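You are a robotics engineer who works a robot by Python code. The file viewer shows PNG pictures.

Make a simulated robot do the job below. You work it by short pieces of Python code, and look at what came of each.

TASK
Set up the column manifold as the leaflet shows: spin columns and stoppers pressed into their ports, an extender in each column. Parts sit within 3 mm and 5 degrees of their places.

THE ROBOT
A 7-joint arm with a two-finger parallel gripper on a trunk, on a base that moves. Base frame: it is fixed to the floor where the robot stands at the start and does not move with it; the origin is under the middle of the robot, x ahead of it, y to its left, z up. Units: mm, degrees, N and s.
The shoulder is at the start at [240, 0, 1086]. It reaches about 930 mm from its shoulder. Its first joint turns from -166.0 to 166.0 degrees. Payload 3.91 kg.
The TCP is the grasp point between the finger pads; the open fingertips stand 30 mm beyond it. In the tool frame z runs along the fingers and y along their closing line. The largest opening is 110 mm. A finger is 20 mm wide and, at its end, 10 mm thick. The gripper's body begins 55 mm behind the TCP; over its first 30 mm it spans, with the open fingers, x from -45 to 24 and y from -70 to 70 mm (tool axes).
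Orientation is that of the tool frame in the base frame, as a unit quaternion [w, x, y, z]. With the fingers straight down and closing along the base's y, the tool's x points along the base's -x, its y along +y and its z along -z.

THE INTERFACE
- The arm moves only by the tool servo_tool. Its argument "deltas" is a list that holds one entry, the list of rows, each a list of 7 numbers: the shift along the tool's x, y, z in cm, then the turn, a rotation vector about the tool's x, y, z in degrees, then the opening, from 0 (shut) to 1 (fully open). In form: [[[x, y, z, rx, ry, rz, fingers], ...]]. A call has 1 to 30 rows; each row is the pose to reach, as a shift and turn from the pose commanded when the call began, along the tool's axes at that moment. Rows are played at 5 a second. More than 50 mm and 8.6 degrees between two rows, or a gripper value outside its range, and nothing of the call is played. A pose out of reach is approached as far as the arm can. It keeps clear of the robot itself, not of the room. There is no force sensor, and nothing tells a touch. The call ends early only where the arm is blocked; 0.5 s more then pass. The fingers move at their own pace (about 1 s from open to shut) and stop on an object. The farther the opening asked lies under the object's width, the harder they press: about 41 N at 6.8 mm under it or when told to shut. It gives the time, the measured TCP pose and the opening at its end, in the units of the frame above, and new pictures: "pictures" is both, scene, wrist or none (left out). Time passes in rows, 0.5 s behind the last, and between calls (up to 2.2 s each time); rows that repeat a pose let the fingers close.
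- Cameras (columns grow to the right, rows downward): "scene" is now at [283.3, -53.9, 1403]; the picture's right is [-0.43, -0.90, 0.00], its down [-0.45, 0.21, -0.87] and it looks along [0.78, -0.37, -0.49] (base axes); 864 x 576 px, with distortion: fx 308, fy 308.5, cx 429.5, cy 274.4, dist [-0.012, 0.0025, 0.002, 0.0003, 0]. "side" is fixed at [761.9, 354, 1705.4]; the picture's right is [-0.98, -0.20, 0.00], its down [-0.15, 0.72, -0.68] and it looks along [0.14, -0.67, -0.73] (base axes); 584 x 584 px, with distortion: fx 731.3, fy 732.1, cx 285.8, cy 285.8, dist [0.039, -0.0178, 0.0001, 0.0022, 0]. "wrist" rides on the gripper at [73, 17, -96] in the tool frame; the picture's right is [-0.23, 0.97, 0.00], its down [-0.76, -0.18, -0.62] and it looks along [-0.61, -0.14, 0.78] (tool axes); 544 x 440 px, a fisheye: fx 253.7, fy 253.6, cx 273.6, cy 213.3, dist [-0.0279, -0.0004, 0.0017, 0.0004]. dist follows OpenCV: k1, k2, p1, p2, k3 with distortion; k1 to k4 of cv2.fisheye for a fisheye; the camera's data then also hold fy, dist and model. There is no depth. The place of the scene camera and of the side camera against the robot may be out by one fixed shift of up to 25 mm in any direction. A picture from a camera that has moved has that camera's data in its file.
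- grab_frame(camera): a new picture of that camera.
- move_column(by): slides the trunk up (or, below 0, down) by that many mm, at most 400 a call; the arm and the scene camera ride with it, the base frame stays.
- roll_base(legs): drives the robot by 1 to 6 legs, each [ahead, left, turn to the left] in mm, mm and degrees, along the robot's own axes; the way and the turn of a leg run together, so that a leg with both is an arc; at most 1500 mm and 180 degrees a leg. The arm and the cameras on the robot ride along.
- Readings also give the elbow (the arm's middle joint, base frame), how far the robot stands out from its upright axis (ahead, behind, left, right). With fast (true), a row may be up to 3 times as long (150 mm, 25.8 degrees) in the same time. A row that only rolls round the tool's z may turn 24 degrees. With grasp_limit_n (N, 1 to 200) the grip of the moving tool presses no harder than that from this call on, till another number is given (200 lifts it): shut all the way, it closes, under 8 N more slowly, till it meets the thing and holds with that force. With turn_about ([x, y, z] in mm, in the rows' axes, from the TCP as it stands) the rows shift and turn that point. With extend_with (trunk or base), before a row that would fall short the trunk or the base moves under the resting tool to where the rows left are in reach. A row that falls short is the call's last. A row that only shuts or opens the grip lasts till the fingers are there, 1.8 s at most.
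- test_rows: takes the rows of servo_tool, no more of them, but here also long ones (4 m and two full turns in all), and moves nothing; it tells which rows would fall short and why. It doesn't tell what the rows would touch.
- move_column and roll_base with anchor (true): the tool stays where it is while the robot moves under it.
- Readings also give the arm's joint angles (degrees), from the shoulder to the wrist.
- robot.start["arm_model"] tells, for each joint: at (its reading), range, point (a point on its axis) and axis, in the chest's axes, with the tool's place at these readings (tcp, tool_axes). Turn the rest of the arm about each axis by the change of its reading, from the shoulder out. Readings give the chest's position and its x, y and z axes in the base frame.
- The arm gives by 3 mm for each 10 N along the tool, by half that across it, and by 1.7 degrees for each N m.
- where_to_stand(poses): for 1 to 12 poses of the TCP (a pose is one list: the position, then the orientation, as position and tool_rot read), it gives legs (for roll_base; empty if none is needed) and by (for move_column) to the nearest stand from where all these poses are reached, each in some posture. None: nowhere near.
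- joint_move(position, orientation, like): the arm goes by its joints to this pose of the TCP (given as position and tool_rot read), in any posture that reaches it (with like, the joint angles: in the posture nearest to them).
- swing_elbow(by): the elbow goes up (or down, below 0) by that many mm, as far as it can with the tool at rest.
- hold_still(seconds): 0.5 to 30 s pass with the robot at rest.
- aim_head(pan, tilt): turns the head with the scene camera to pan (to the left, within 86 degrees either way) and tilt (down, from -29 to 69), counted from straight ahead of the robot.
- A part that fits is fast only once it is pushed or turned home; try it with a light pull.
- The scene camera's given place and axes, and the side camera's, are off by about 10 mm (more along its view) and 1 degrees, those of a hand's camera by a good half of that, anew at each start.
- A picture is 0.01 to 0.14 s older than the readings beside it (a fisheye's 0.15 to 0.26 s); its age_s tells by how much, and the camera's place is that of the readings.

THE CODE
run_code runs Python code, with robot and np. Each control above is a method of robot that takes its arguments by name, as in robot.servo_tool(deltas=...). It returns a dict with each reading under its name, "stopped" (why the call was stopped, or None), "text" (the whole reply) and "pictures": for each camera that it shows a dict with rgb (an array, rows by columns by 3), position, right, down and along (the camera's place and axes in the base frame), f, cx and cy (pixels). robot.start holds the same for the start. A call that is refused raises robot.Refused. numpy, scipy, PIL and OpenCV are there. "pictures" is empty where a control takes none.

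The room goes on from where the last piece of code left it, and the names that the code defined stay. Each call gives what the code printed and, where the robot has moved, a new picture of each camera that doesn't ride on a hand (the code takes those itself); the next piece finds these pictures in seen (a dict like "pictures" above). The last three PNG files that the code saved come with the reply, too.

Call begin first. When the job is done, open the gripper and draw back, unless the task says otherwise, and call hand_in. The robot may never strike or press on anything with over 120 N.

Request:
begin()

```text
The code runs in /workdir/runs/start0.
clock: 0.0
position: [486.1, 180.8, 1082.3]
tool_rot: [0.0, -0.001, 1.0, 0.001]
opening: 109.9
joint angles: [-97.6, 92.1, 53.8, 130.4, 63.0, 115.2, 140.4]
elbow: [221.9, 359.9, 1119.1]
trunk travel left (down, up): [-601.0, 82.0]
robot x, y, heading: [-0.8, 0.2, -0.1]
stands out: [538.0, 340.0, 430.0, 340.0]
chest position: [139.9, -0.4, 1086.7]
chest axes: [[1.0, 0.0, 0.0], [0.0, 1.0, 0.0], [0.0, 0.0, 1.0]]
head pan, tilt: [-25.5, 29.7]
at 0 s; pictures: scene, side
```

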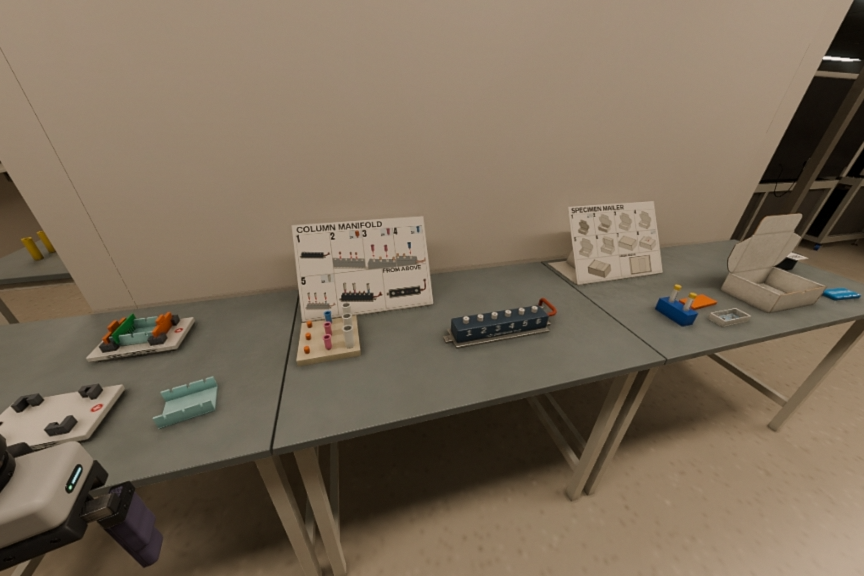

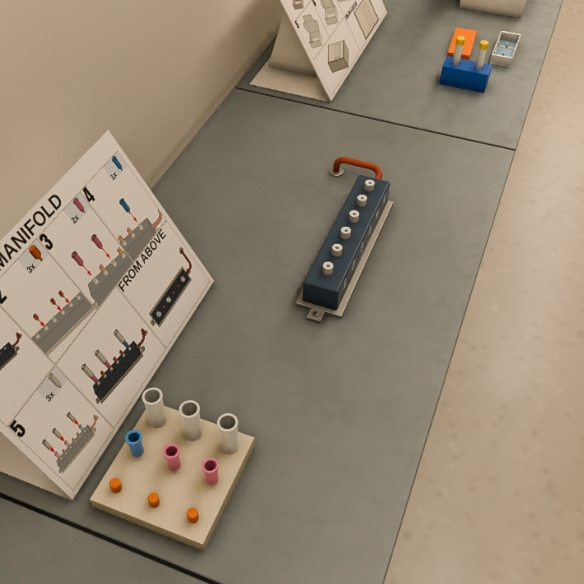

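```python
import pprint
s=robot.start
for k,v in s.items():
    if k!='pictures': print(k, v)
for k,p in s['pictures'].items():
    print(k,{a:b for a,b in p.items() if a!='rgb'}, p['rgb'].shape)
from PIL import Image
def crop(rgb,box,sc,name):
    im=Image.fromarray(np.asarray(rgb).astype(np.uint8)).crop(box)
    im=im.resize((int(im.width*sc),int(im.height*sc)),Image.LANCZOS); im.save(name)
crop(s['pictures']['scene']['rgb'],(280,200,580,380),4,'a.png')
crop(s['pictures']['side']['rgb'],(0,120,300,560),3,'b.png')
```

```text
stopped None
text clock: 0.0
position: [486.1, 180.8, 1082.3]
tool_rot: [0.0, -0.001, 1.0, 0.001]
opening: 109.9
joint angles: [-97.6, 92.1, 53.8, 130.4, 63.0, 115.2, 140.4]
elbow: [221.9, 359.9, 1119.1]
trunk travel left (down, up): [-601.0, 82.0]
robot x, y, heading: [-0.8, 0.2, -0.1]
stands out: [538.0, 340.0, 430.0, 340.0]
chest position: [139.9, -0.4, 1086.7]
chest axes: [[1.0, 0.0, 0.0], [0.0, 1.0, 0.0], [0.0, 0.0, 1.0]]
head pan, tilt: [-25.5, 29.7]
clock 0.0
position [486.1, 180.8, 1082.3]
tool_rot [0.0, -0.001, 1.0, 0.001]
opening 109.9
joint angles [-97.6, 92.1, 53.8, 130.4, 63.0, 115.2, 140.4]
elbow [221.9, 359.9, 1119.1]
trunk travel left (down, up) [-601.0, 82.0]
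robot x, y, heading [-0.8, 0.2, -0.1]
stands out [538.0, 340.0, 430.0, 340.0]
chest position [139.9, -0.4, 1086.7]
chest axes [[1.0, 0.0, 0.0], [0.0, 1.0, 0.0], [0.0, 0.0, 1.0]]
head pan, tilt [-25.5, 29.7]
arm_model {'at': [-97.6, 92.13, 53.82, 130.38, 63.02, 115.16, 140.4], 'range': [[-164.0, 164.0], [-66.0, 124.0], [-147.0, 147.0], [2.0, 147.0], [-164.0, 164.0], [-115.0, 115.0], [-172.0, 172.0]], 'point': [[100.0, 0.0, 100.0], [100.0, 0.0, 0.0], [85.7, 107.0, 4.0], [80.7, 359.6, 34.2], [175.9, 321.7, 97.7], [346.6, 180.4, 201.8], [346.6, 180.4, 131.8]], 'axis': [[0.0, 0.0, -1.0], [0.9912, 0.1323, 0.0], [-0.1322, 0.9905, 0.0372], [0.5812, 0.1079, -0.8066], [0.6973, -0.577, 0.4253], [0.6376, 0.7704, -0.0001], [0.0, -0.0001, -1.0]], 'slides': [False, False, False, False, False, False, False], 'tcp': [346.6, 180.4, -3.2], 'tool_axes': [[-1.0, 0.0001, 0.0], [0.0001, 1.0, -0.0001], [0.0, -0.0001, -1.0]]}
scene {'position': array([ 283.3,  -53.9, 1403. ]), 'right': array([-0.43  , -0.9028,  0.    ]), 'down': array([-0.4469,  0.2129, -0.8689]), 'along': array([ 0.7845, -0.3736, -0.495 ]), 'f': 308.0, 'cx': 429.5, 'cy': 274.4, 'fy': 308.5, 'dist': array([-0.012 ,  0.0025,  0.002 ,  0.0003,  0.    ]), 'model': 'radial', 'age_s': 0.021} (576, 864, 3)
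wrist {'position': array([ 413.9,  196.5, 1178.2]), 'right': array([2.245e-01, 9.745e-01, 6.000e-04]), 'down': array([ 0.7616, -0.1758,  0.6239]), 'along': array([ 0.608 , -0.1395, -0.7816]), 'f': 253.7, 'cx': 273.6, 'cy': 213.3, 'fy': 253.6, 'dist': array([-0.0279, -0.0004,  0.0017,  0.0004]), 'model': 'fisheye', 'age_s': 0.256} (440, 544, 3)
side {'position': array([ 761.9,  354. , 1705.4]), 'right': array([-0.9795, -0.2016,  0.    ]), 'down': array([-0.148 ,  0.719 , -0.6791]), 'along': array([ 0.1369, -0.6651, -0.7341]), 'f': 731.3, 'cx': 285.8, 'cy': 285.8, 'fy': 732.1, 'dist': array([ 0.039 , -0.0178,  0.0001,  0.0022,  0.    ]), 'model': 'radial', 'age_s': 0.072} (584, 584, 3)
at 0 s; pictures: a.png, b.png
```

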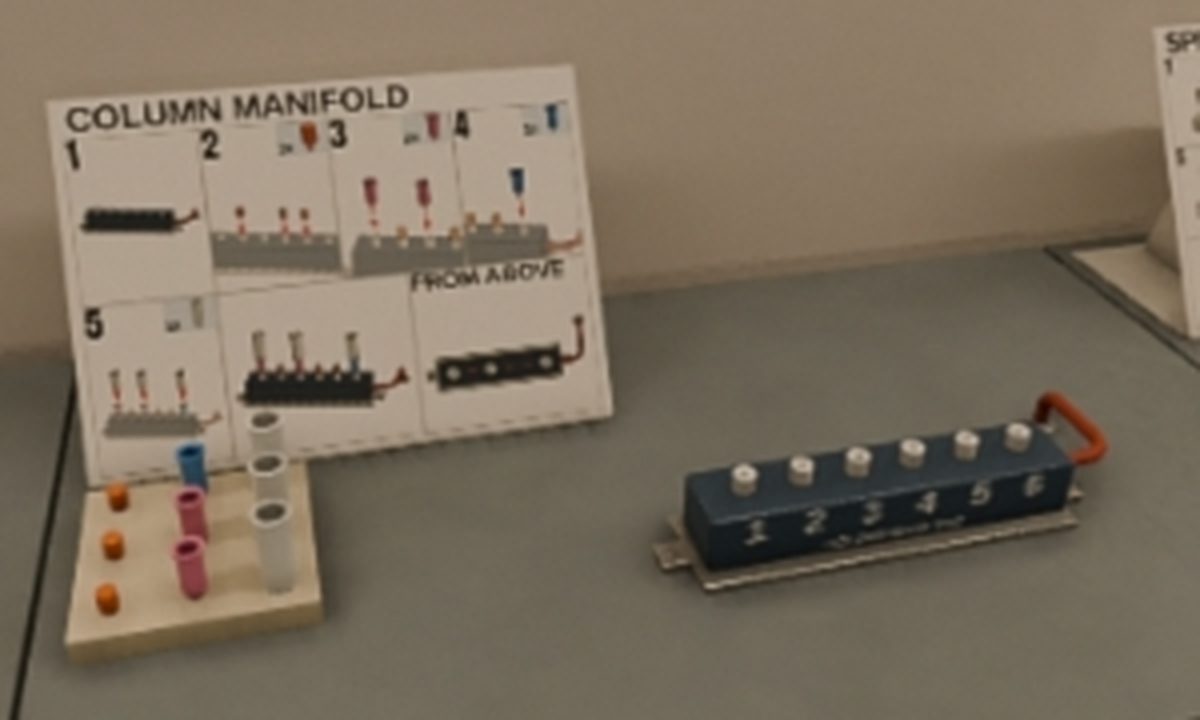

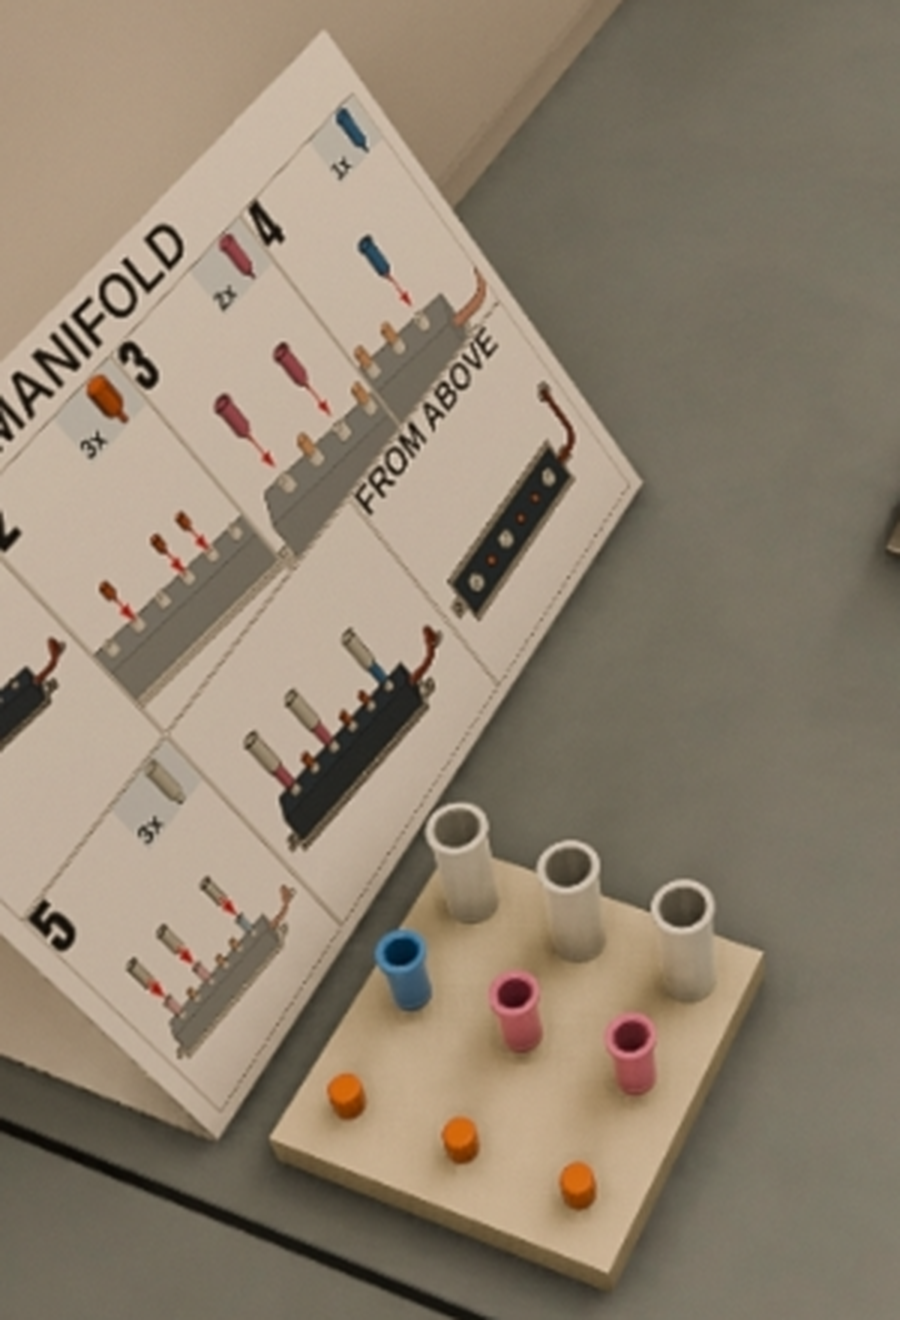

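```python
import cv2
from scipy.spatial.transform import Rotation as Rot
from scipy.optimize import least_squares
np.set_printoptions(precision=2,suppress=True,linewidth=160)
def KD(p):
    return np.array([[p['f'],0,p['cx']],[0,p.get('fy',p['f']),p['cy']],[0,0,1.]]),np.array(p['dist'],float)
def camR(p): return np.array([p['right'],p['down'],p['along']]).T
def ray(p,uv):
    K,D=KD(p); a=np.array(uv,float).reshape(1,1,2)
    n=(cv2.fisheye.undistortPoints(a,K,D) if p['model']=='fisheye' else cv2.undistortPoints(a,K,D)).ravel()
    d=camR(p)@np.array([n[0],n[1],1]); return np.array(p['position'],float),d/np.linalg.norm(d)
def proj(p,X):
    K,D=KD(p); X=np.array(X,float).reshape(-1,3); Xc=(X-np.array(p['position']))@camR(p)
    if p['model']=='fisheye':
        r=np.hypot(Xc[:,0],Xc[:,1]); th=np.arctan2(r,Xc[:,2]); td=th*(1+D[0]*th**2+D[1]*th**4+D[2]*th**6+D[3]*th**8)
        s=td/np.maximum(r,1e-9)
        return np.c_[K[0,0]*s*Xc[:,0]+K[0,2],K[1,1]*s*Xc[:,1]+K[1,2]]
    return cv2.projectPoints(Xc,np.zeros(3),np.zeros(3),K,D)[0].reshape(-1,2)
def tri(obs):
    A=np.zeros((3,3));b=np.zeros(3);rs=[]
    for p,uv in obs:
        o,d=ray(p,uv);M=np.eye(3)-np.outer(d,d);A+=M;b+=M@o;rs.append((o,M))
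    X=np.linalg.solve(A,b); return X,[round(float(np.linalg.norm(M@(X-o))),1) for o,M in rs]
def onz(p,uv,z):
    o,d=ray(p,uv); return o+d*(z-o[2])/d[2]
sc=s['pictures']['scene'];sd=s['pictures']['side']
A=lambda x,y:(280+x/4-.5,200+y/4-.5); B=lambda x,y:(x/3-.5,120+y/3-.5)
for n,a,b in [('p1',A(744,472),(328,265)),('p6',A(1018,432),(370,183)),('st near',A(107,592),B(577,1176)),('st far',A(118,490),B(345,1086)),
 ('pink near',A(189,545),B(631,1034)),('blue',A(191,451),B(401,949)),('ext near',A(271,512),B(683,904)),('ext far',A(265,421),B(458,826)),
 ('rack corner',A(67,645),B(609,1272)),('leaf top r',A(572,66),B(324,31)),('leaf bot r',A(612,415),B(642,483))]:
    print(n,*tri([(sc,a),(sd,b)]))
Image.fromarray(s['pictures']['wrist']['rgb']).save('w.png')
```

```text
p1 [ 857.92 -441.69  881.06] [6.0, 6.0]
p6 [ 819.25 -655.13  876.93] [8.9, 8.9]
st near [958.34 -24.56 848.44] [1.8, 1.8]
st far [1066.92  -43.96  847.1 ] [2.1, 2.1]
pink near [948.49 -78.38 874.72] [1.2, 1.2]
blue [1057.41  -97.97  871.45] [2.7, 2.7]
ext near [ 938.89 -132.21  891.53] [2.8, 2.8]
ext far [1047.38 -151.82  888.7 ] [3.6, 3.6]
rack corner [937.52   4.98 832.98] [1.3, 1.3]
leaf top r [1198.97 -468.12 1065.14] [7.6, 7.6]
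leaf bot r [1046.34 -432.57  813.41] [6.9, 6.9]
at 0 s; pictures: w.png
```

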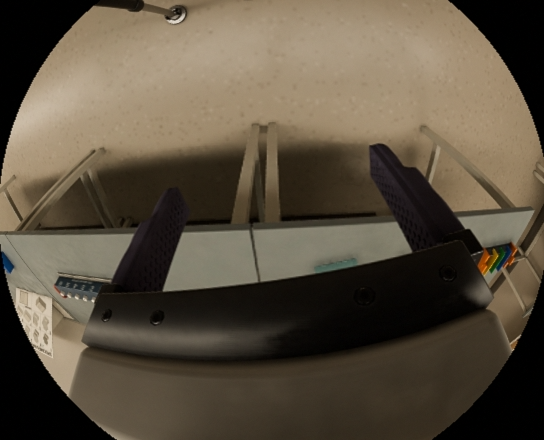

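```python
for uv in [(272,450),(500,402),(665,362),(100,482)]: print(onz(sc,uv,812))
for uv in [(515,150),(385,580)]: print(onz(sd,uv,812))
w=s['pictures']['wrist']
print('foot',onz(w,(175,14),0),onz(w,(100,3),0))
for uv in [(258,125),(272,125),(100,150),(425,127)]: print('leg',onz(w,uv,0))
r=robot.aim_head(pan=-80,tilt=55)
Image.fromarray(r['pictures']['scene']['rgb']).save('a.png')
r=robot.aim_head(pan=-20,tilt=60)
```

```text
[731.01  72.35 812.  ]
[ 630.07 -394.49  812.  ]
[ 543.85 -856.04  812.  ]
[800.07 353.86 812.  ]
[ 555.53 -908.44  812.  ]
[714.15  -6.24 812.  ]
foot [ 119.69 -187.36    0.  ] [-165.54 -553.54    0.  ]
leg [782.39  35.23   0.  ]
leg [798.16 100.88   0.  ]
leg [ 627.96 -912.39    0.  ]
leg [930.32 923.01   0.  ]
at 3 s; pictures: scene, side, a.png
```

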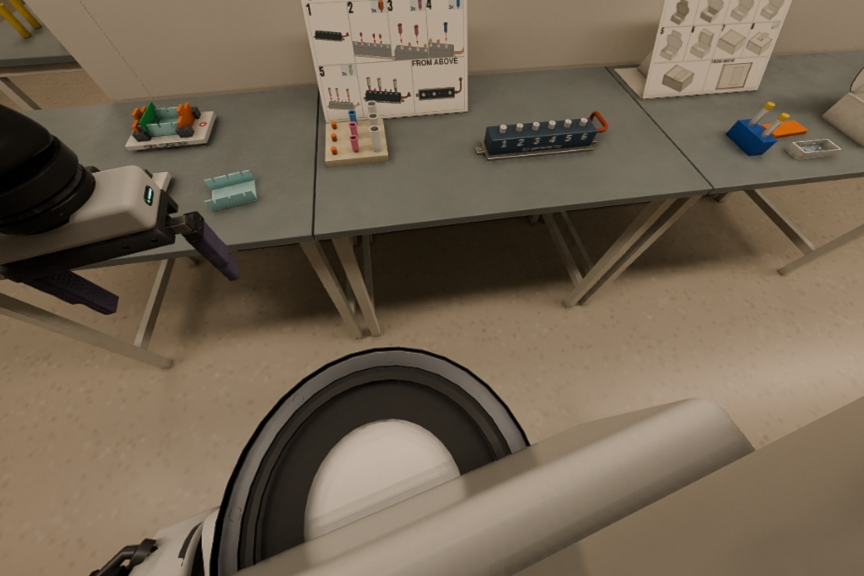

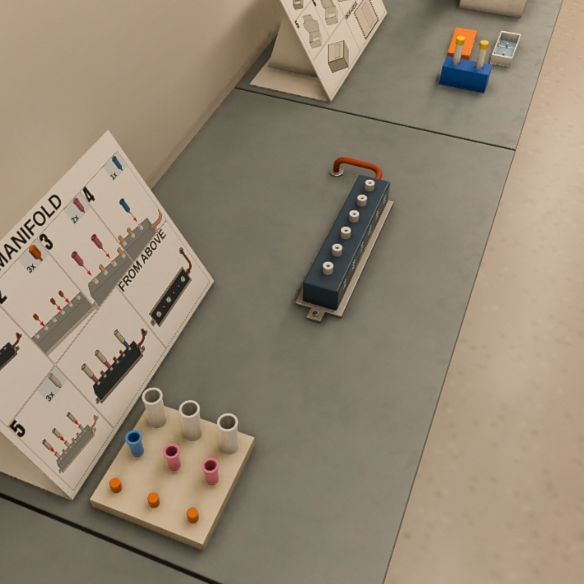

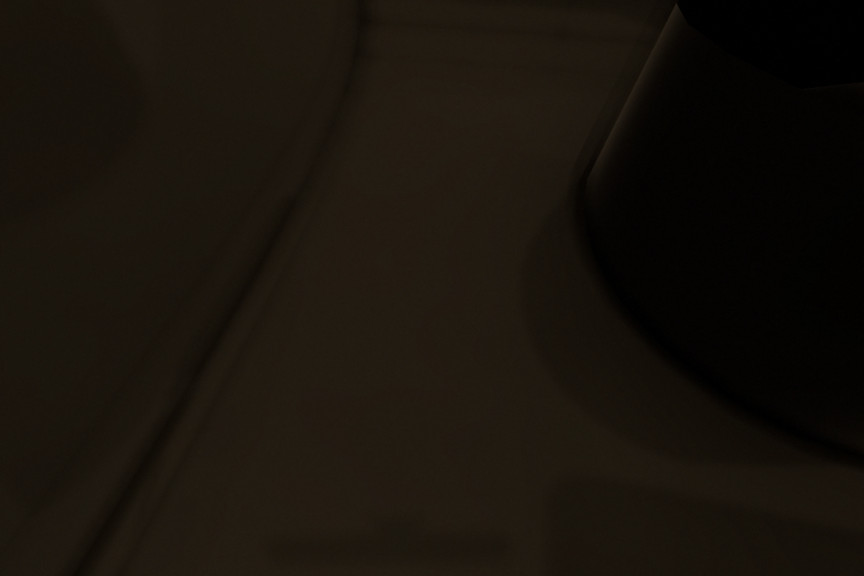

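```python
r=robot.aim_head(pan=-60,tilt=45)
Image.fromarray(r['pictures']['scene']['rgb']).save('a.png')
r=robot.aim_head(pan=-84,tilt=25)
Image.fromarray(r['pictures']['scene']['rgb']).save('b.png')
crop(w['rgb'],(60,0,260,100),4,'c.png')
r=robot.aim_head(pan=-15,tilt=35)
```

```text
at 8 s; pictures: scene, side, a.png, b.png, c.png
```

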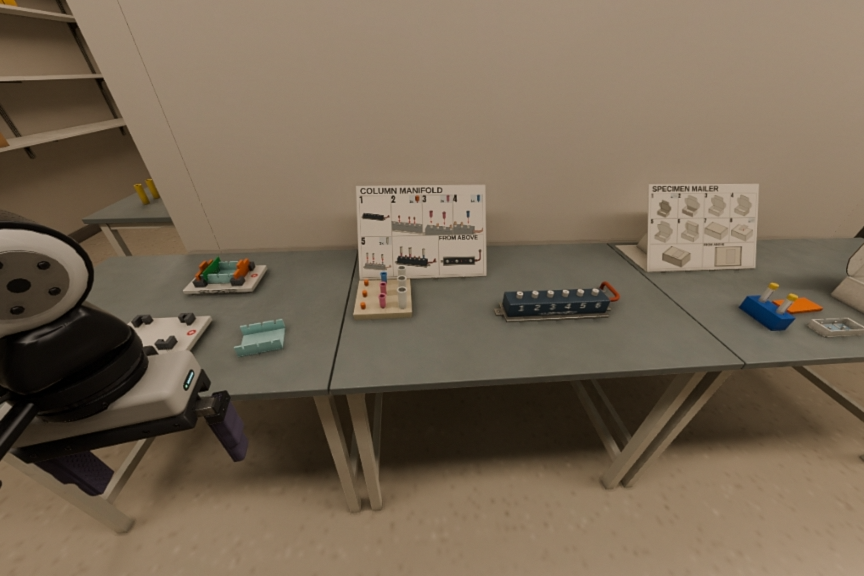

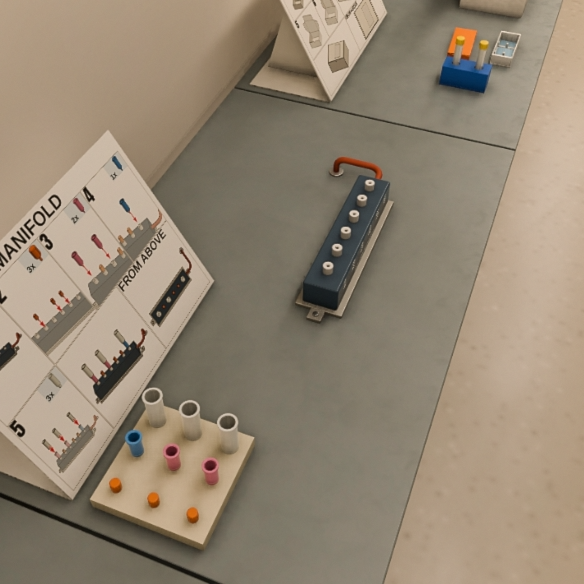

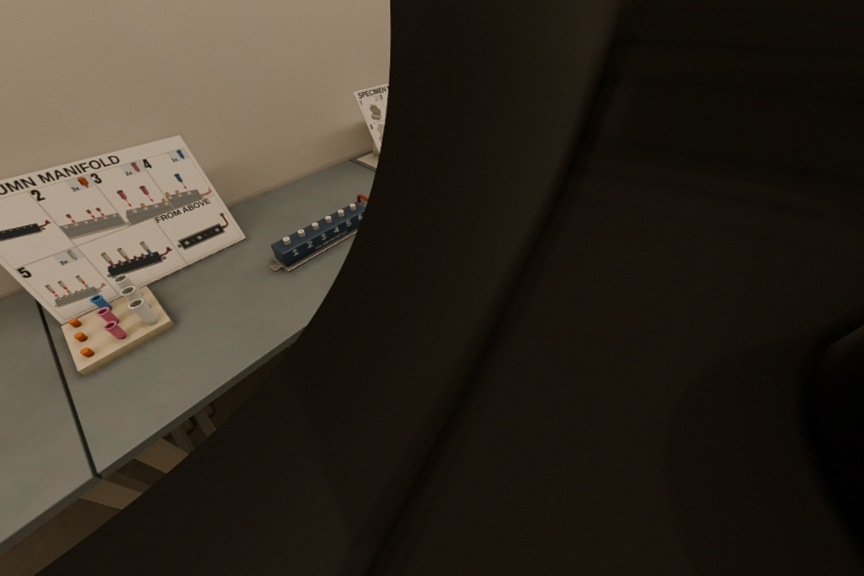

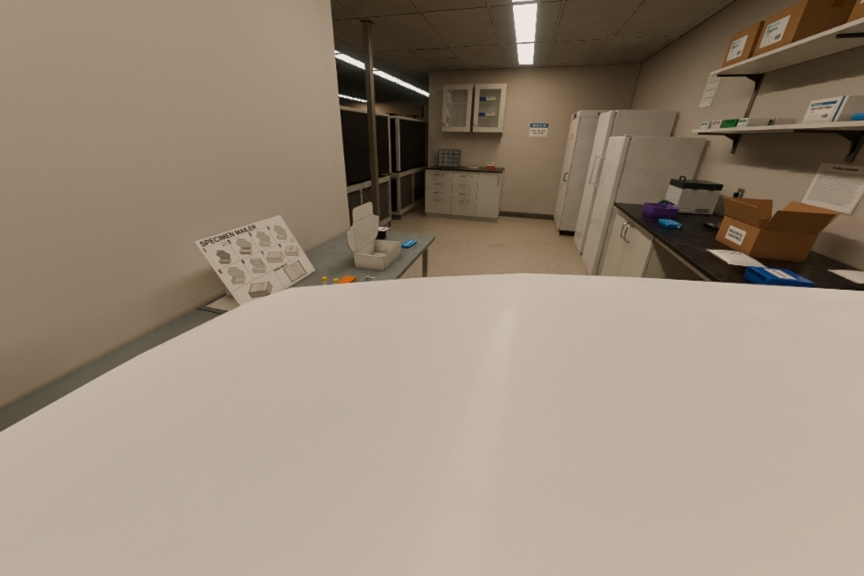

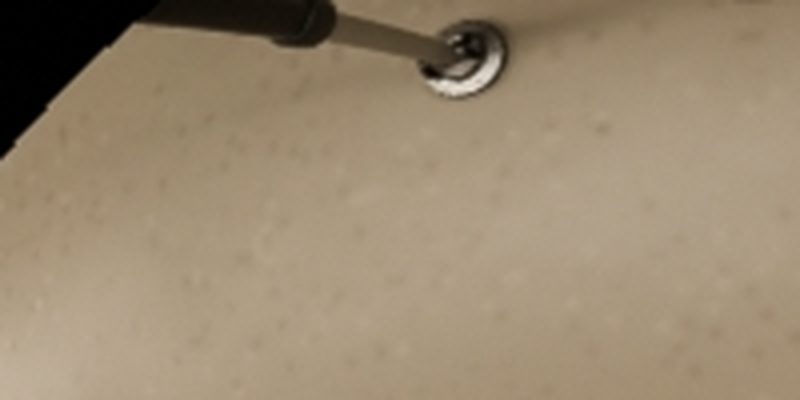

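```python
r=robot.roll_base(legs=[[0,0,-10.2],[280,-130,0]])
print(r['text'])
r=robot.aim_head(pan=0,tilt=45)
print(r['text'])
```

```text
clock: 10.9
position: [764.2, -84.8, 1082.0]
tool_rot: [0.0, 0.088, 0.996, 0.0]
opening: 109.9
joint angles: [-97.6, 92.1, 53.8, 130.4, 63.0, 115.2, 140.4]
elbow: [531.5, 138.2, 1119.5]
trunk travel left (down, up): [-601.0, 82.0]
robot x, y, heading: [252.3, -175.8, -9.8]
stands out: [539.0, 340.0, 430.0, 340.0]
chest position: [390.0, -201.3, 1086.4]
chest axes: [[0.9844, -0.1759, -0.0003], [0.1759, 0.9844, 0.0], [0.0003, 0.0, 1.0]]
head pan, tilt: [-15.1, 35.0]
clock: 12.1
position: [764.4, -85.2, 1082.2]
tool_rot: [0.0, 0.088, 0.996, 0.0]
opening: 109.9
joint angles: [-97.6, 92.1, 53.8, 130.4, 63.0, 115.2, 140.4]
elbow: [532.9, 138.6, 1119.7]
trunk travel left (down, up): [-601.0, 82.0]
robot x, y, heading: [252.8, -176.1, -9.8]
stands out: [538.0, 340.0, 430.0, 340.0]
chest position: [390.2, -201.6, 1086.5]
chest axes: [[0.9844, -0.1759, 0.0], [0.1759, 0.9844, 0.0], [0.0, 0.0, 1.0]]
head pan, tilt: [0.1, 45.0]
at 12 s; pictures: scene, side
```

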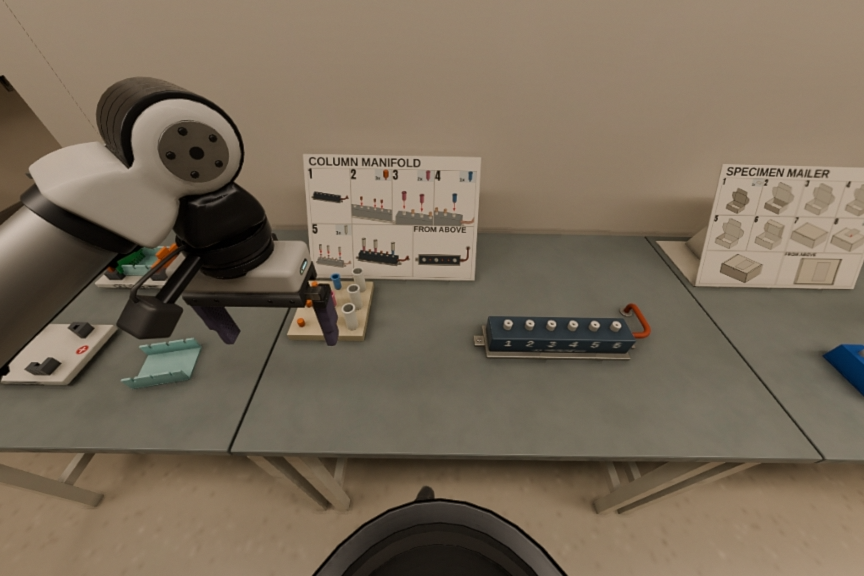

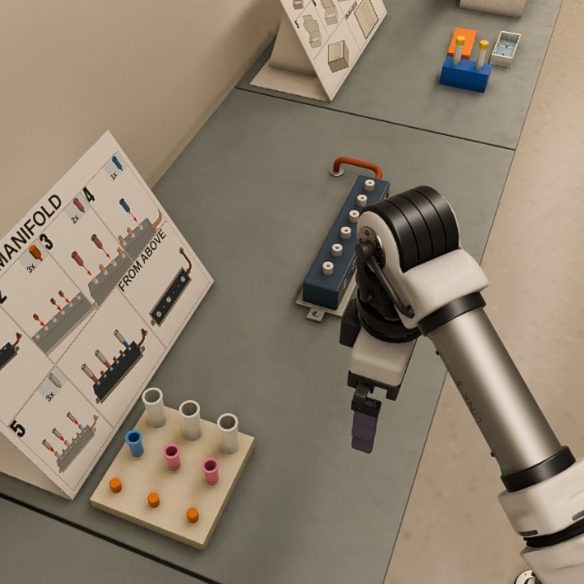

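```python
import pickle,time
H=np.radians(-10.2); nn=np.array([np.cos(H),np.sin(H),0]); tt=np.array([-np.sin(H),np.cos(H),0]); ZZ=np.array([0,0,1.])
def q2R(q): return Rot.from_quat([q[1],q[2],q[3],q[0]]).as_matrix()
def R2q(R):
    q=Rot.from_matrix(R).as_quat(); return [q[3],q[0],q[1],q[2]]
R0=np.array([-nn,tt,-ZZ]).T
def Rd(yaw=0,pitch=0,roll=0):
    # yaw about base z; pitch>0: fingers point forward; roll about n
    return Rot.from_rotvec(np.radians(yaw)*ZZ).as_matrix()@Rot.from_rotvec(-np.radians(pitch)*tt).as_matrix()@Rot.from_rotvec(np.radians(roll)*nn).as_matrix()@R0
def W(n,t,z): return n*nn+t*tt+z*ZZ
def T(X): X=np.array(X); return np.array([X@nn,X@tt,X[...,2]]).T
ST={'r':r,'g':1.0}
def cur(): return np.array(ST['r']['position'],float),q2R(ST['r']['tool_rot'])
def rows_to(P,R,g,step=35,astep=6,hold=0):
    p0,Rc=cur(); d=Rc.T@(np.array(P)-p0); rv=np.degrees(Rot.from_matrix(Rc.T@R).as_rotvec())
    N=int(max(1,np.ceil(np.linalg.norm(d)/step),np.ceil(np.linalg.norm(rv)/astep)))
    rows=[[*map(float,d*(i/N)/10),*map(float,rv*(i/N)),float(g)] for i in range(1,N+1)]
    return rows+[rows[-1]]*hold
def rep(tag=''):
    r=ST['r'];p,R=cur()
    print(tag,'t',r['clock'],'TCP(n,t,z)',T(p),'rot',np.degrees(Rot.from_matrix(R@R0.T).as_rotvec())@np.array([nn,tt,ZZ]).T,'open',r['opening'],'stop',r['stopped'])
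def go(P,R=None,g=None,step=35,astep=6,hold=1,quiet=False,**kw):
    if R is None: R=cur()[1]
    if g is None: g=ST['g']
    rows=rows_to(P,R,g,step,astep,hold)
    assert len(rows)<=30,len(rows)
    r=robot.servo_tool(deltas=[rows],**kw); ST['r']=r; ST['g']=g
    if not quiet or r['stopped']: rep()
    return r
SHOTS={}
def shot(name,cam='wrist',save=None):
    r=robot.grab_frame(camera=cam); p=r['pictures'][cam]
    p=dict(p); p['tcp'],p['R']=cur(); p['open']=ST['r']['opening']; SHOTS[name]=p
    if save: crop(p['rgb'],(0,0,p['rgb'].shape[1],p['rgb'].shape[0]),2,save)
    return p
for P in [W(1057,147,865),W(947,35,865),W(925,-281,900),W(925,-498,900),W(925,-498,1030)]:
    rows=rows_to(P,R0,1,step=1000,astep=90)
    print(robot.test_rows(deltas=[rows])['text'])
rep()
```

```text
every row is in reach
every row is in reach
every row is in reach
every row is in reach
every row is in reach
 t 12.1 TCP(n,t,z) [ 767.41   51.51 1082.2 ] rot [0.  0.  0.1] open 109.9 stop None
at 12 s; pictures: scene, side
```

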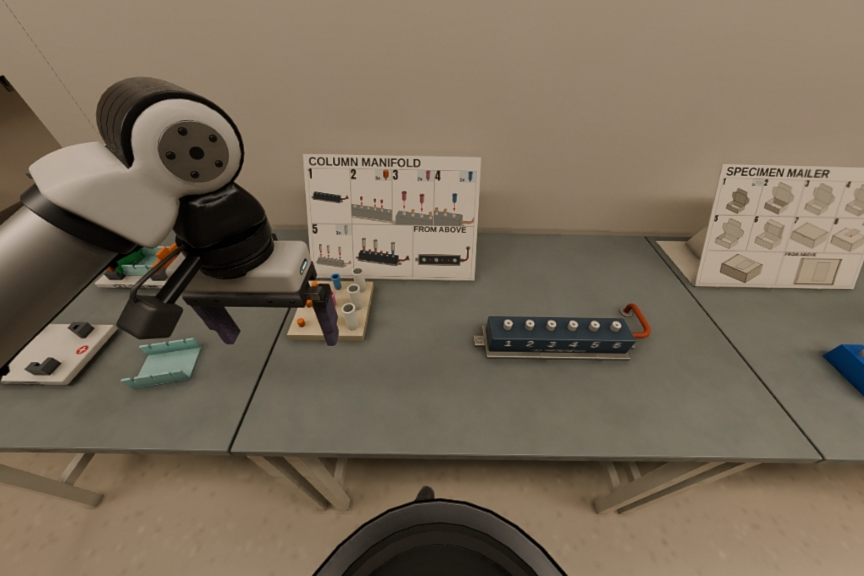

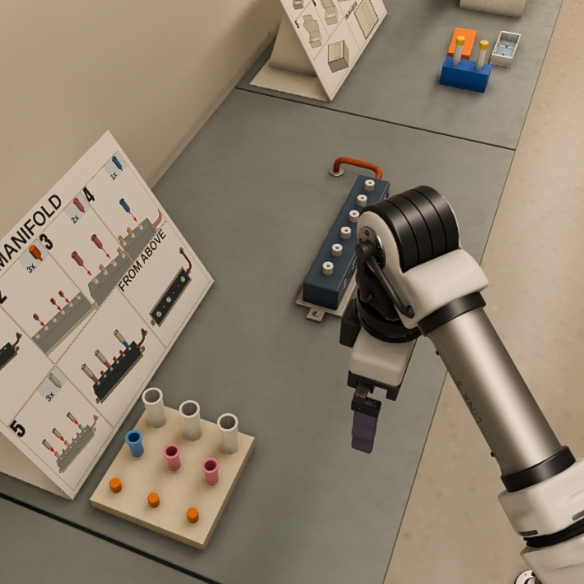

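```python
go(W(960,-65,1060),Rd(pitch=30))
go(W(1070,-75,1030),Rd(pitch=35))
shot('leaf1',save='a.png')
print(ST['r']['text'])
```

```text
t 14.1 TCP(n,t,z) [ 957.46  -65.08 1060.  ] rot [  0.23 -30.01  -0.02] open 109.9 stop None
 t 15.3 TCP(n,t,z) [1070.89  -76.06 1029.9 ] rot [ -0.29 -34.71   0.1 ] open 109.9 stop None
clock: 15.3
position: [1040.5, -264.5, 1029.9]
tool_rot: [0.297, 0.084, 0.951, -0.029]
opening: 109.9
joint angles: [-65.5, 100.8, 79.4, 113.8, 102.7, 72.8, 127.1]
elbow: [717.1, 49.7, 1157.1]
joints allow a turn about the tool's z of: [40.0, -320.0]
trunk travel left (down, up): [-601.0, 82.0]
robot x, y, heading: [252.8, -176.1, -9.8]
stands out: [816.0, 340.0, 376.0, 340.0]
chest position: [390.5, -200.8, 1083.6]
chest axes: [[0.9844, -0.1758, 0.0002], [0.1758, 0.9844, -0.0001], [-0.0002, 0.0001, 1.0]]
head pan, tilt: [0.1, 45.0]
at 15 s; pictures: scene, side, a.png
```

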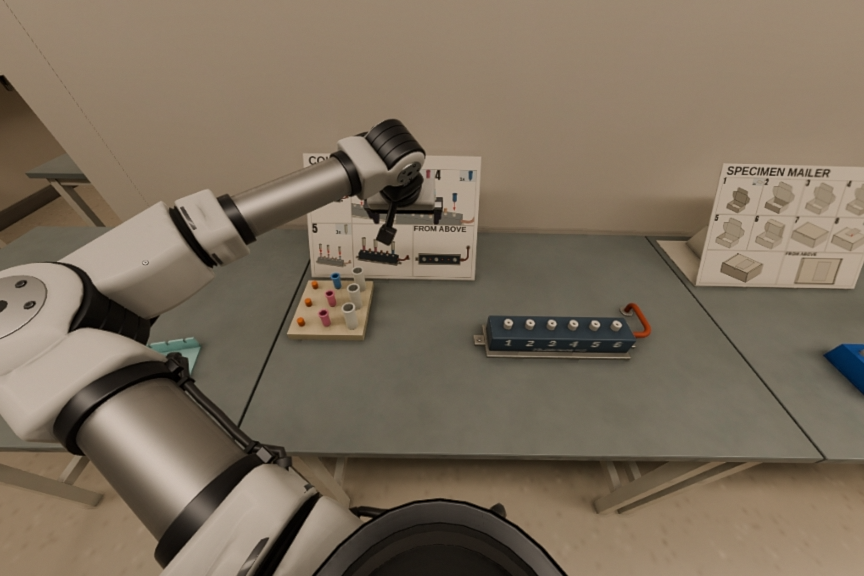

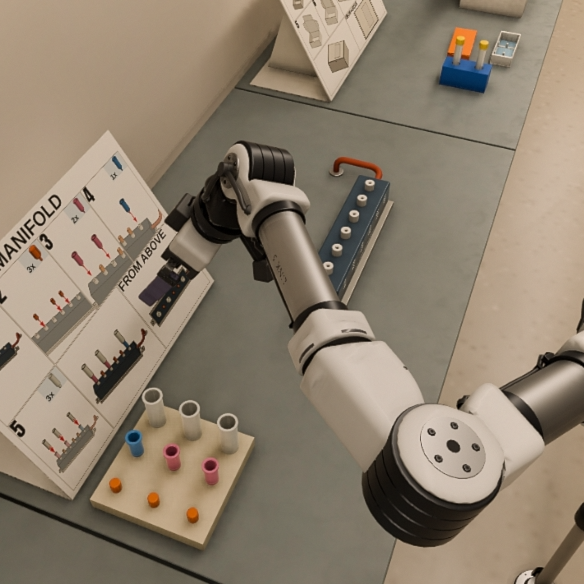

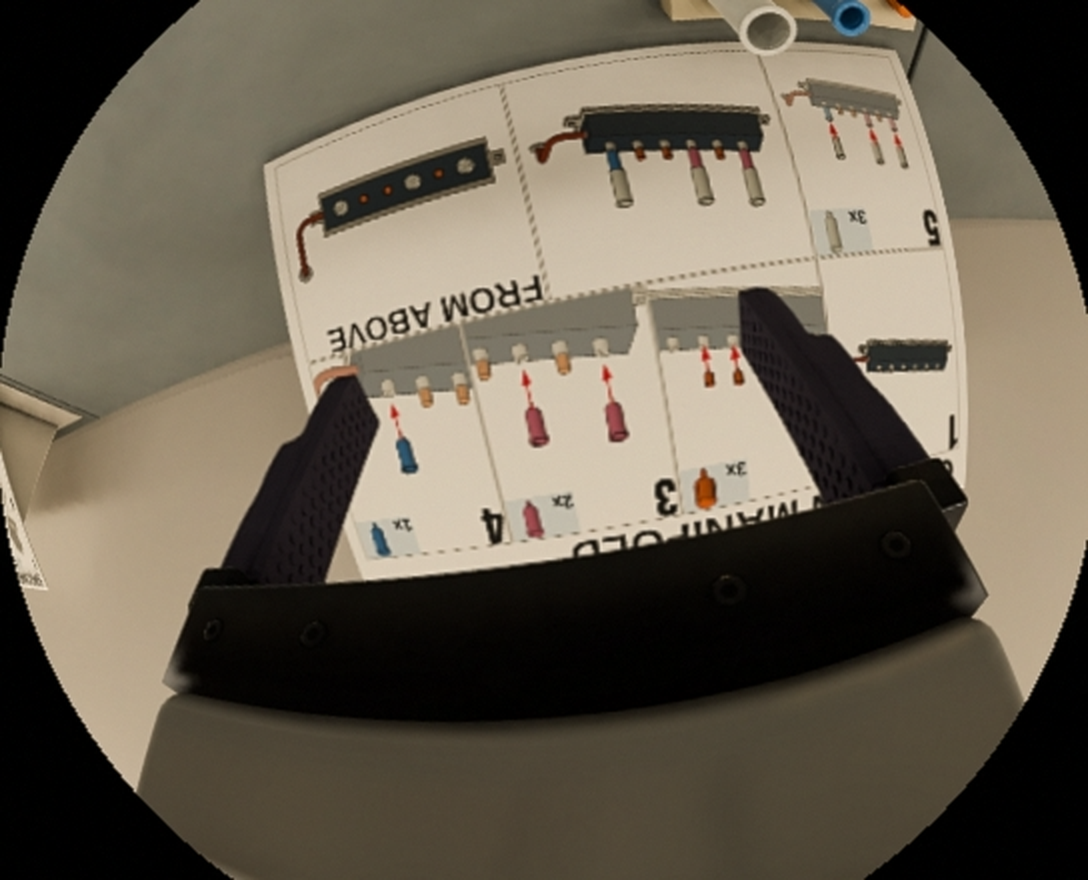

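```python
go(W(930,-200,1040),Rd(pitch=10))
go(W(925,-390,960),Rd(),hold=3)
shot('m1',save='a.png')
r=robot.hold_still(seconds=1);ST['r']=r;rep()
print(ST['r']['text'])
```

```text
t 17.2 TCP(n,t,z) [ 930.05 -200.17 1039.1 ] rot [  0.   -10.37  -0.05] open 109.9 stop None
 t 19.0 TCP(n,t,z) [ 924.87 -388.26  960.  ] rot [ 0.24 -0.09  0.22] open 109.9 stop None
 t 20.0 TCP(n,t,z) [ 924.72 -387.98  960.2 ] rot [ 0.12 -0.1   0.22] open 109.9 stop None
clock: 20.0
position: [841.4, -545.6, 960.2]
tool_rot: [0.001, 0.087, 0.996, 0.001]
opening: 109.9
joint angles: [-21.6, 104.0, 89.0, 106.5, 76.4, 87.1, 95.2]
elbow: [837.8, -183.4, 1175.2]
trunk travel left (down, up): [-601.0, 82.0]
robot x, y, heading: [252.8, -176.1, -9.8]
stands out: [690.0, 340.0, 340.0, 340.0]
chest position: [390.2, -200.7, 1087.0]
chest axes: [[0.9844, -0.1759, 0.0], [0.1759, 0.9844, 0.0], [0.0, 0.0, 1.0]]
head pan, tilt: [0.1, 45.0]
at 20 s; pictures: scene, side, a.png
```

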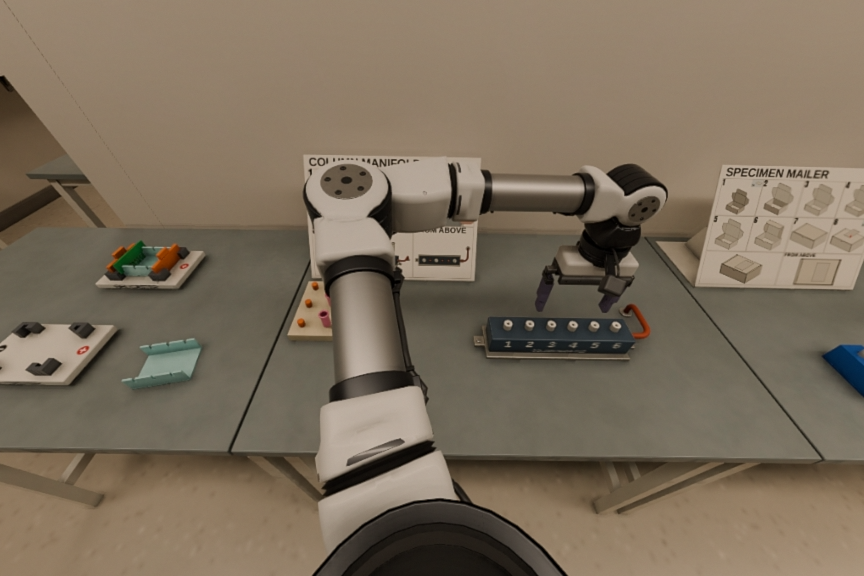

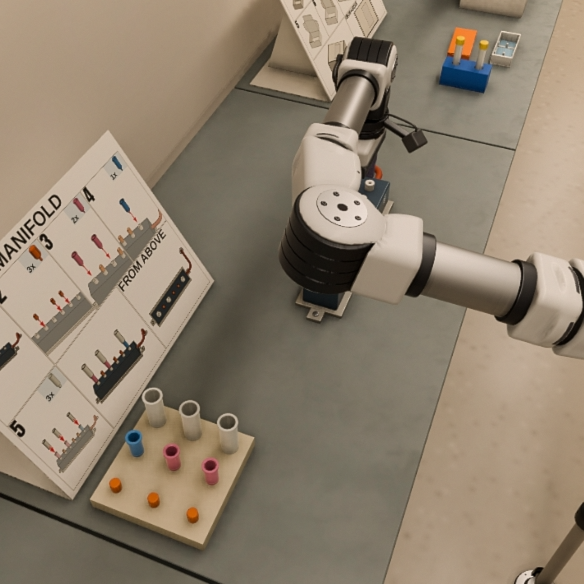

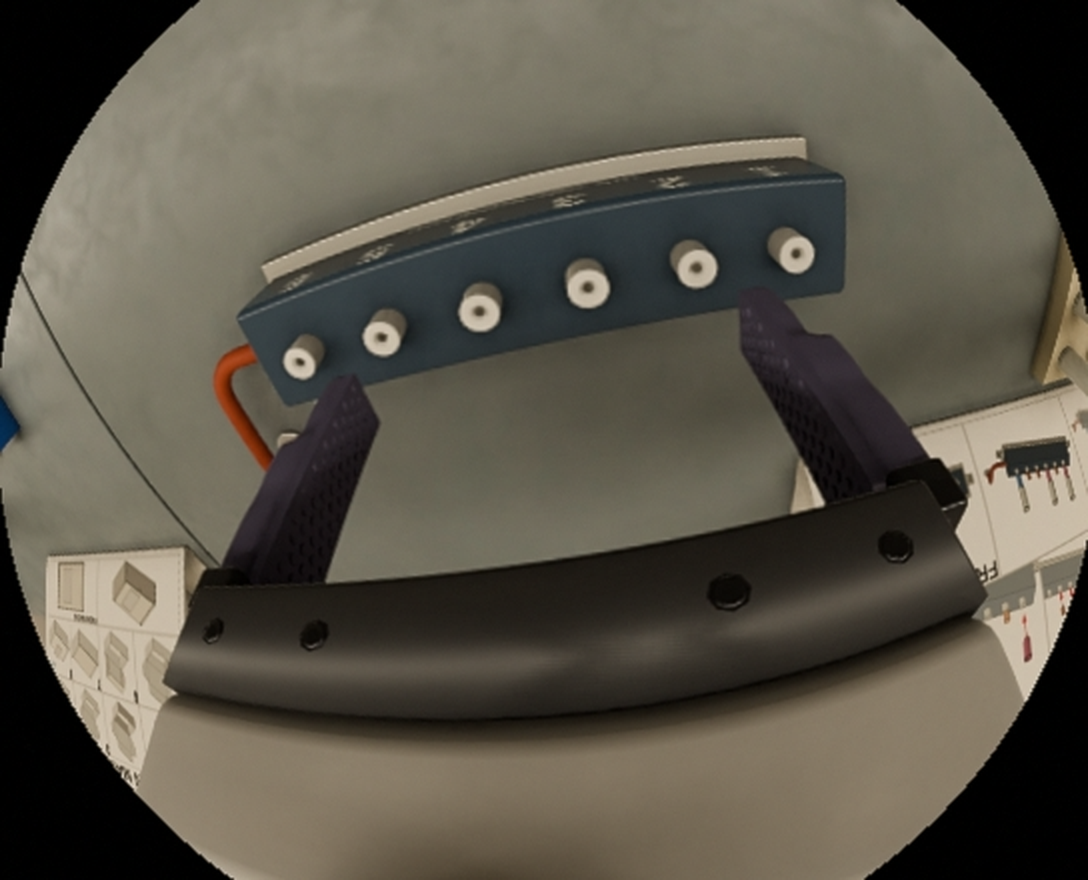

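```python
poses=[(925,-390,935,0,0,0),(925,-320,935,0,0,0),(925,-460,935,0,0,0),(890,-390,950,0,0,0),(965,-390,950,0,0,0),
(925,-390,950,35,0,0),(925,-390,950,70,0,0),(925,-390,950,-35,0,0),(925,-390,950,-70,0,0),(925,-390,950,-10,0,0),(915,-390,945,0,20,0),(925,-390,1000,0,-12,0),(925,-390,950,0,0,15),(925,-390,950,0,0,-15)]
for i,(a,b,c,y,p_,ro) in enumerate(poses):
    go(W(a,b,c),Rd(y,p_,ro),hold=4)
    shot('m%d'%(i+2))
def sheet(names,fn,cols=3,box=None,sc=1):
    ims=[Image.fromarray(SHOTS[n]['rgb']) for n in names]
    if box: ims=[i.crop(box) for i in ims]
    ims=[i.resize((int(i.width*sc),int(i.height*sc)),Image.LANCZOS) for i in ims]
    w_,h_=ims[0].size; S=Image.new('RGB',(w_*cols,h_*((len(ims)+cols-1)//cols)))
    for k,i in enumerate(ims): S.paste(i,((k%cols)*w_,(k//cols)*h_))
    S.save(fn)
sheet(['m%d'%i for i in range(1,16)],'a.png',4,(0,0,544,300),0.8)
crop(SHOTS['m2']['rgb'],(200,110,360,210),7,'b.png')
```

```text
t 21.1 TCP(n,t,z) [ 926.39 -391.03  935.3 ] rot [ 0.08  0.35 -0.24] open 109.9 stop None
 t 22.9 TCP(n,t,z) [ 924.96 -319.86  934.8 ] rot [-0.33 -0.14  0.1 ] open 109.9 stop None
 t 24.8 TCP(n,t,z) [ 923.54 -458.81  934.5 ] rot [ 0.    0.   -0.01] open 109.9 stop None
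 t 26.3 TCP(n,t,z) [ 889.8  -391.01  950.5 ] rot [ 0.    0.   -0.01] open 109.9 stop None
 t 27.8 TCP(n,t,z) [ 965.18 -388.11  949.4 ] rot [ 0.    0.   -0.01] open 109.9 stop None
 t 29.9 TCP(n,t,z) [ 925.48 -391.09  950.1 ] rot [ 0.    0.   35.02] open 109.9 stop None
 t 32.0 TCP(n,t,z) [ 924.64 -390.94  949.6 ] rot [ 0.24  0.02 69.79] open 109.9 stop None
 t 36.5 TCP(n,t,z) [ 925.71 -390.65  950.1 ] rot [ -0.23  -0.02 -34.83] open 109.9 stop None
 t 38.6 TCP(n,t,z) [ 923.86 -389.96  949.8 ] rot [  0.24   0.02 -69.98] open 109.9 stop None
 t 41.5 TCP(n,t,z) [ 926.08 -388.75  949.6 ] rot [  0.02  -0.23 -10.31] open 109.9 stop None
 t 43.2 TCP(n,t,z) [ 914.63 -390.61  945.8 ] rot [  0.04 -19.89   0.06] open 109.9 stop None
 t 45.3 TCP(n,t,z) [ 925.25 -389.81  999.5 ] rot [-0.28 12.2   0.04] open 109.9 stop None
 t 47.0 TCP(n,t,z) [ 924.49 -389.54  949.4 ] rot [15.51 -0.46  0.24] open 109.9 stop None
 t 49.1 TCP(n,t,z) [ 924.58 -390.03  951.4 ] rot [-15.36   0.13   0.01] open 109.9 stop None
at 49 s; pictures: scene, side, a.png, b.png
```

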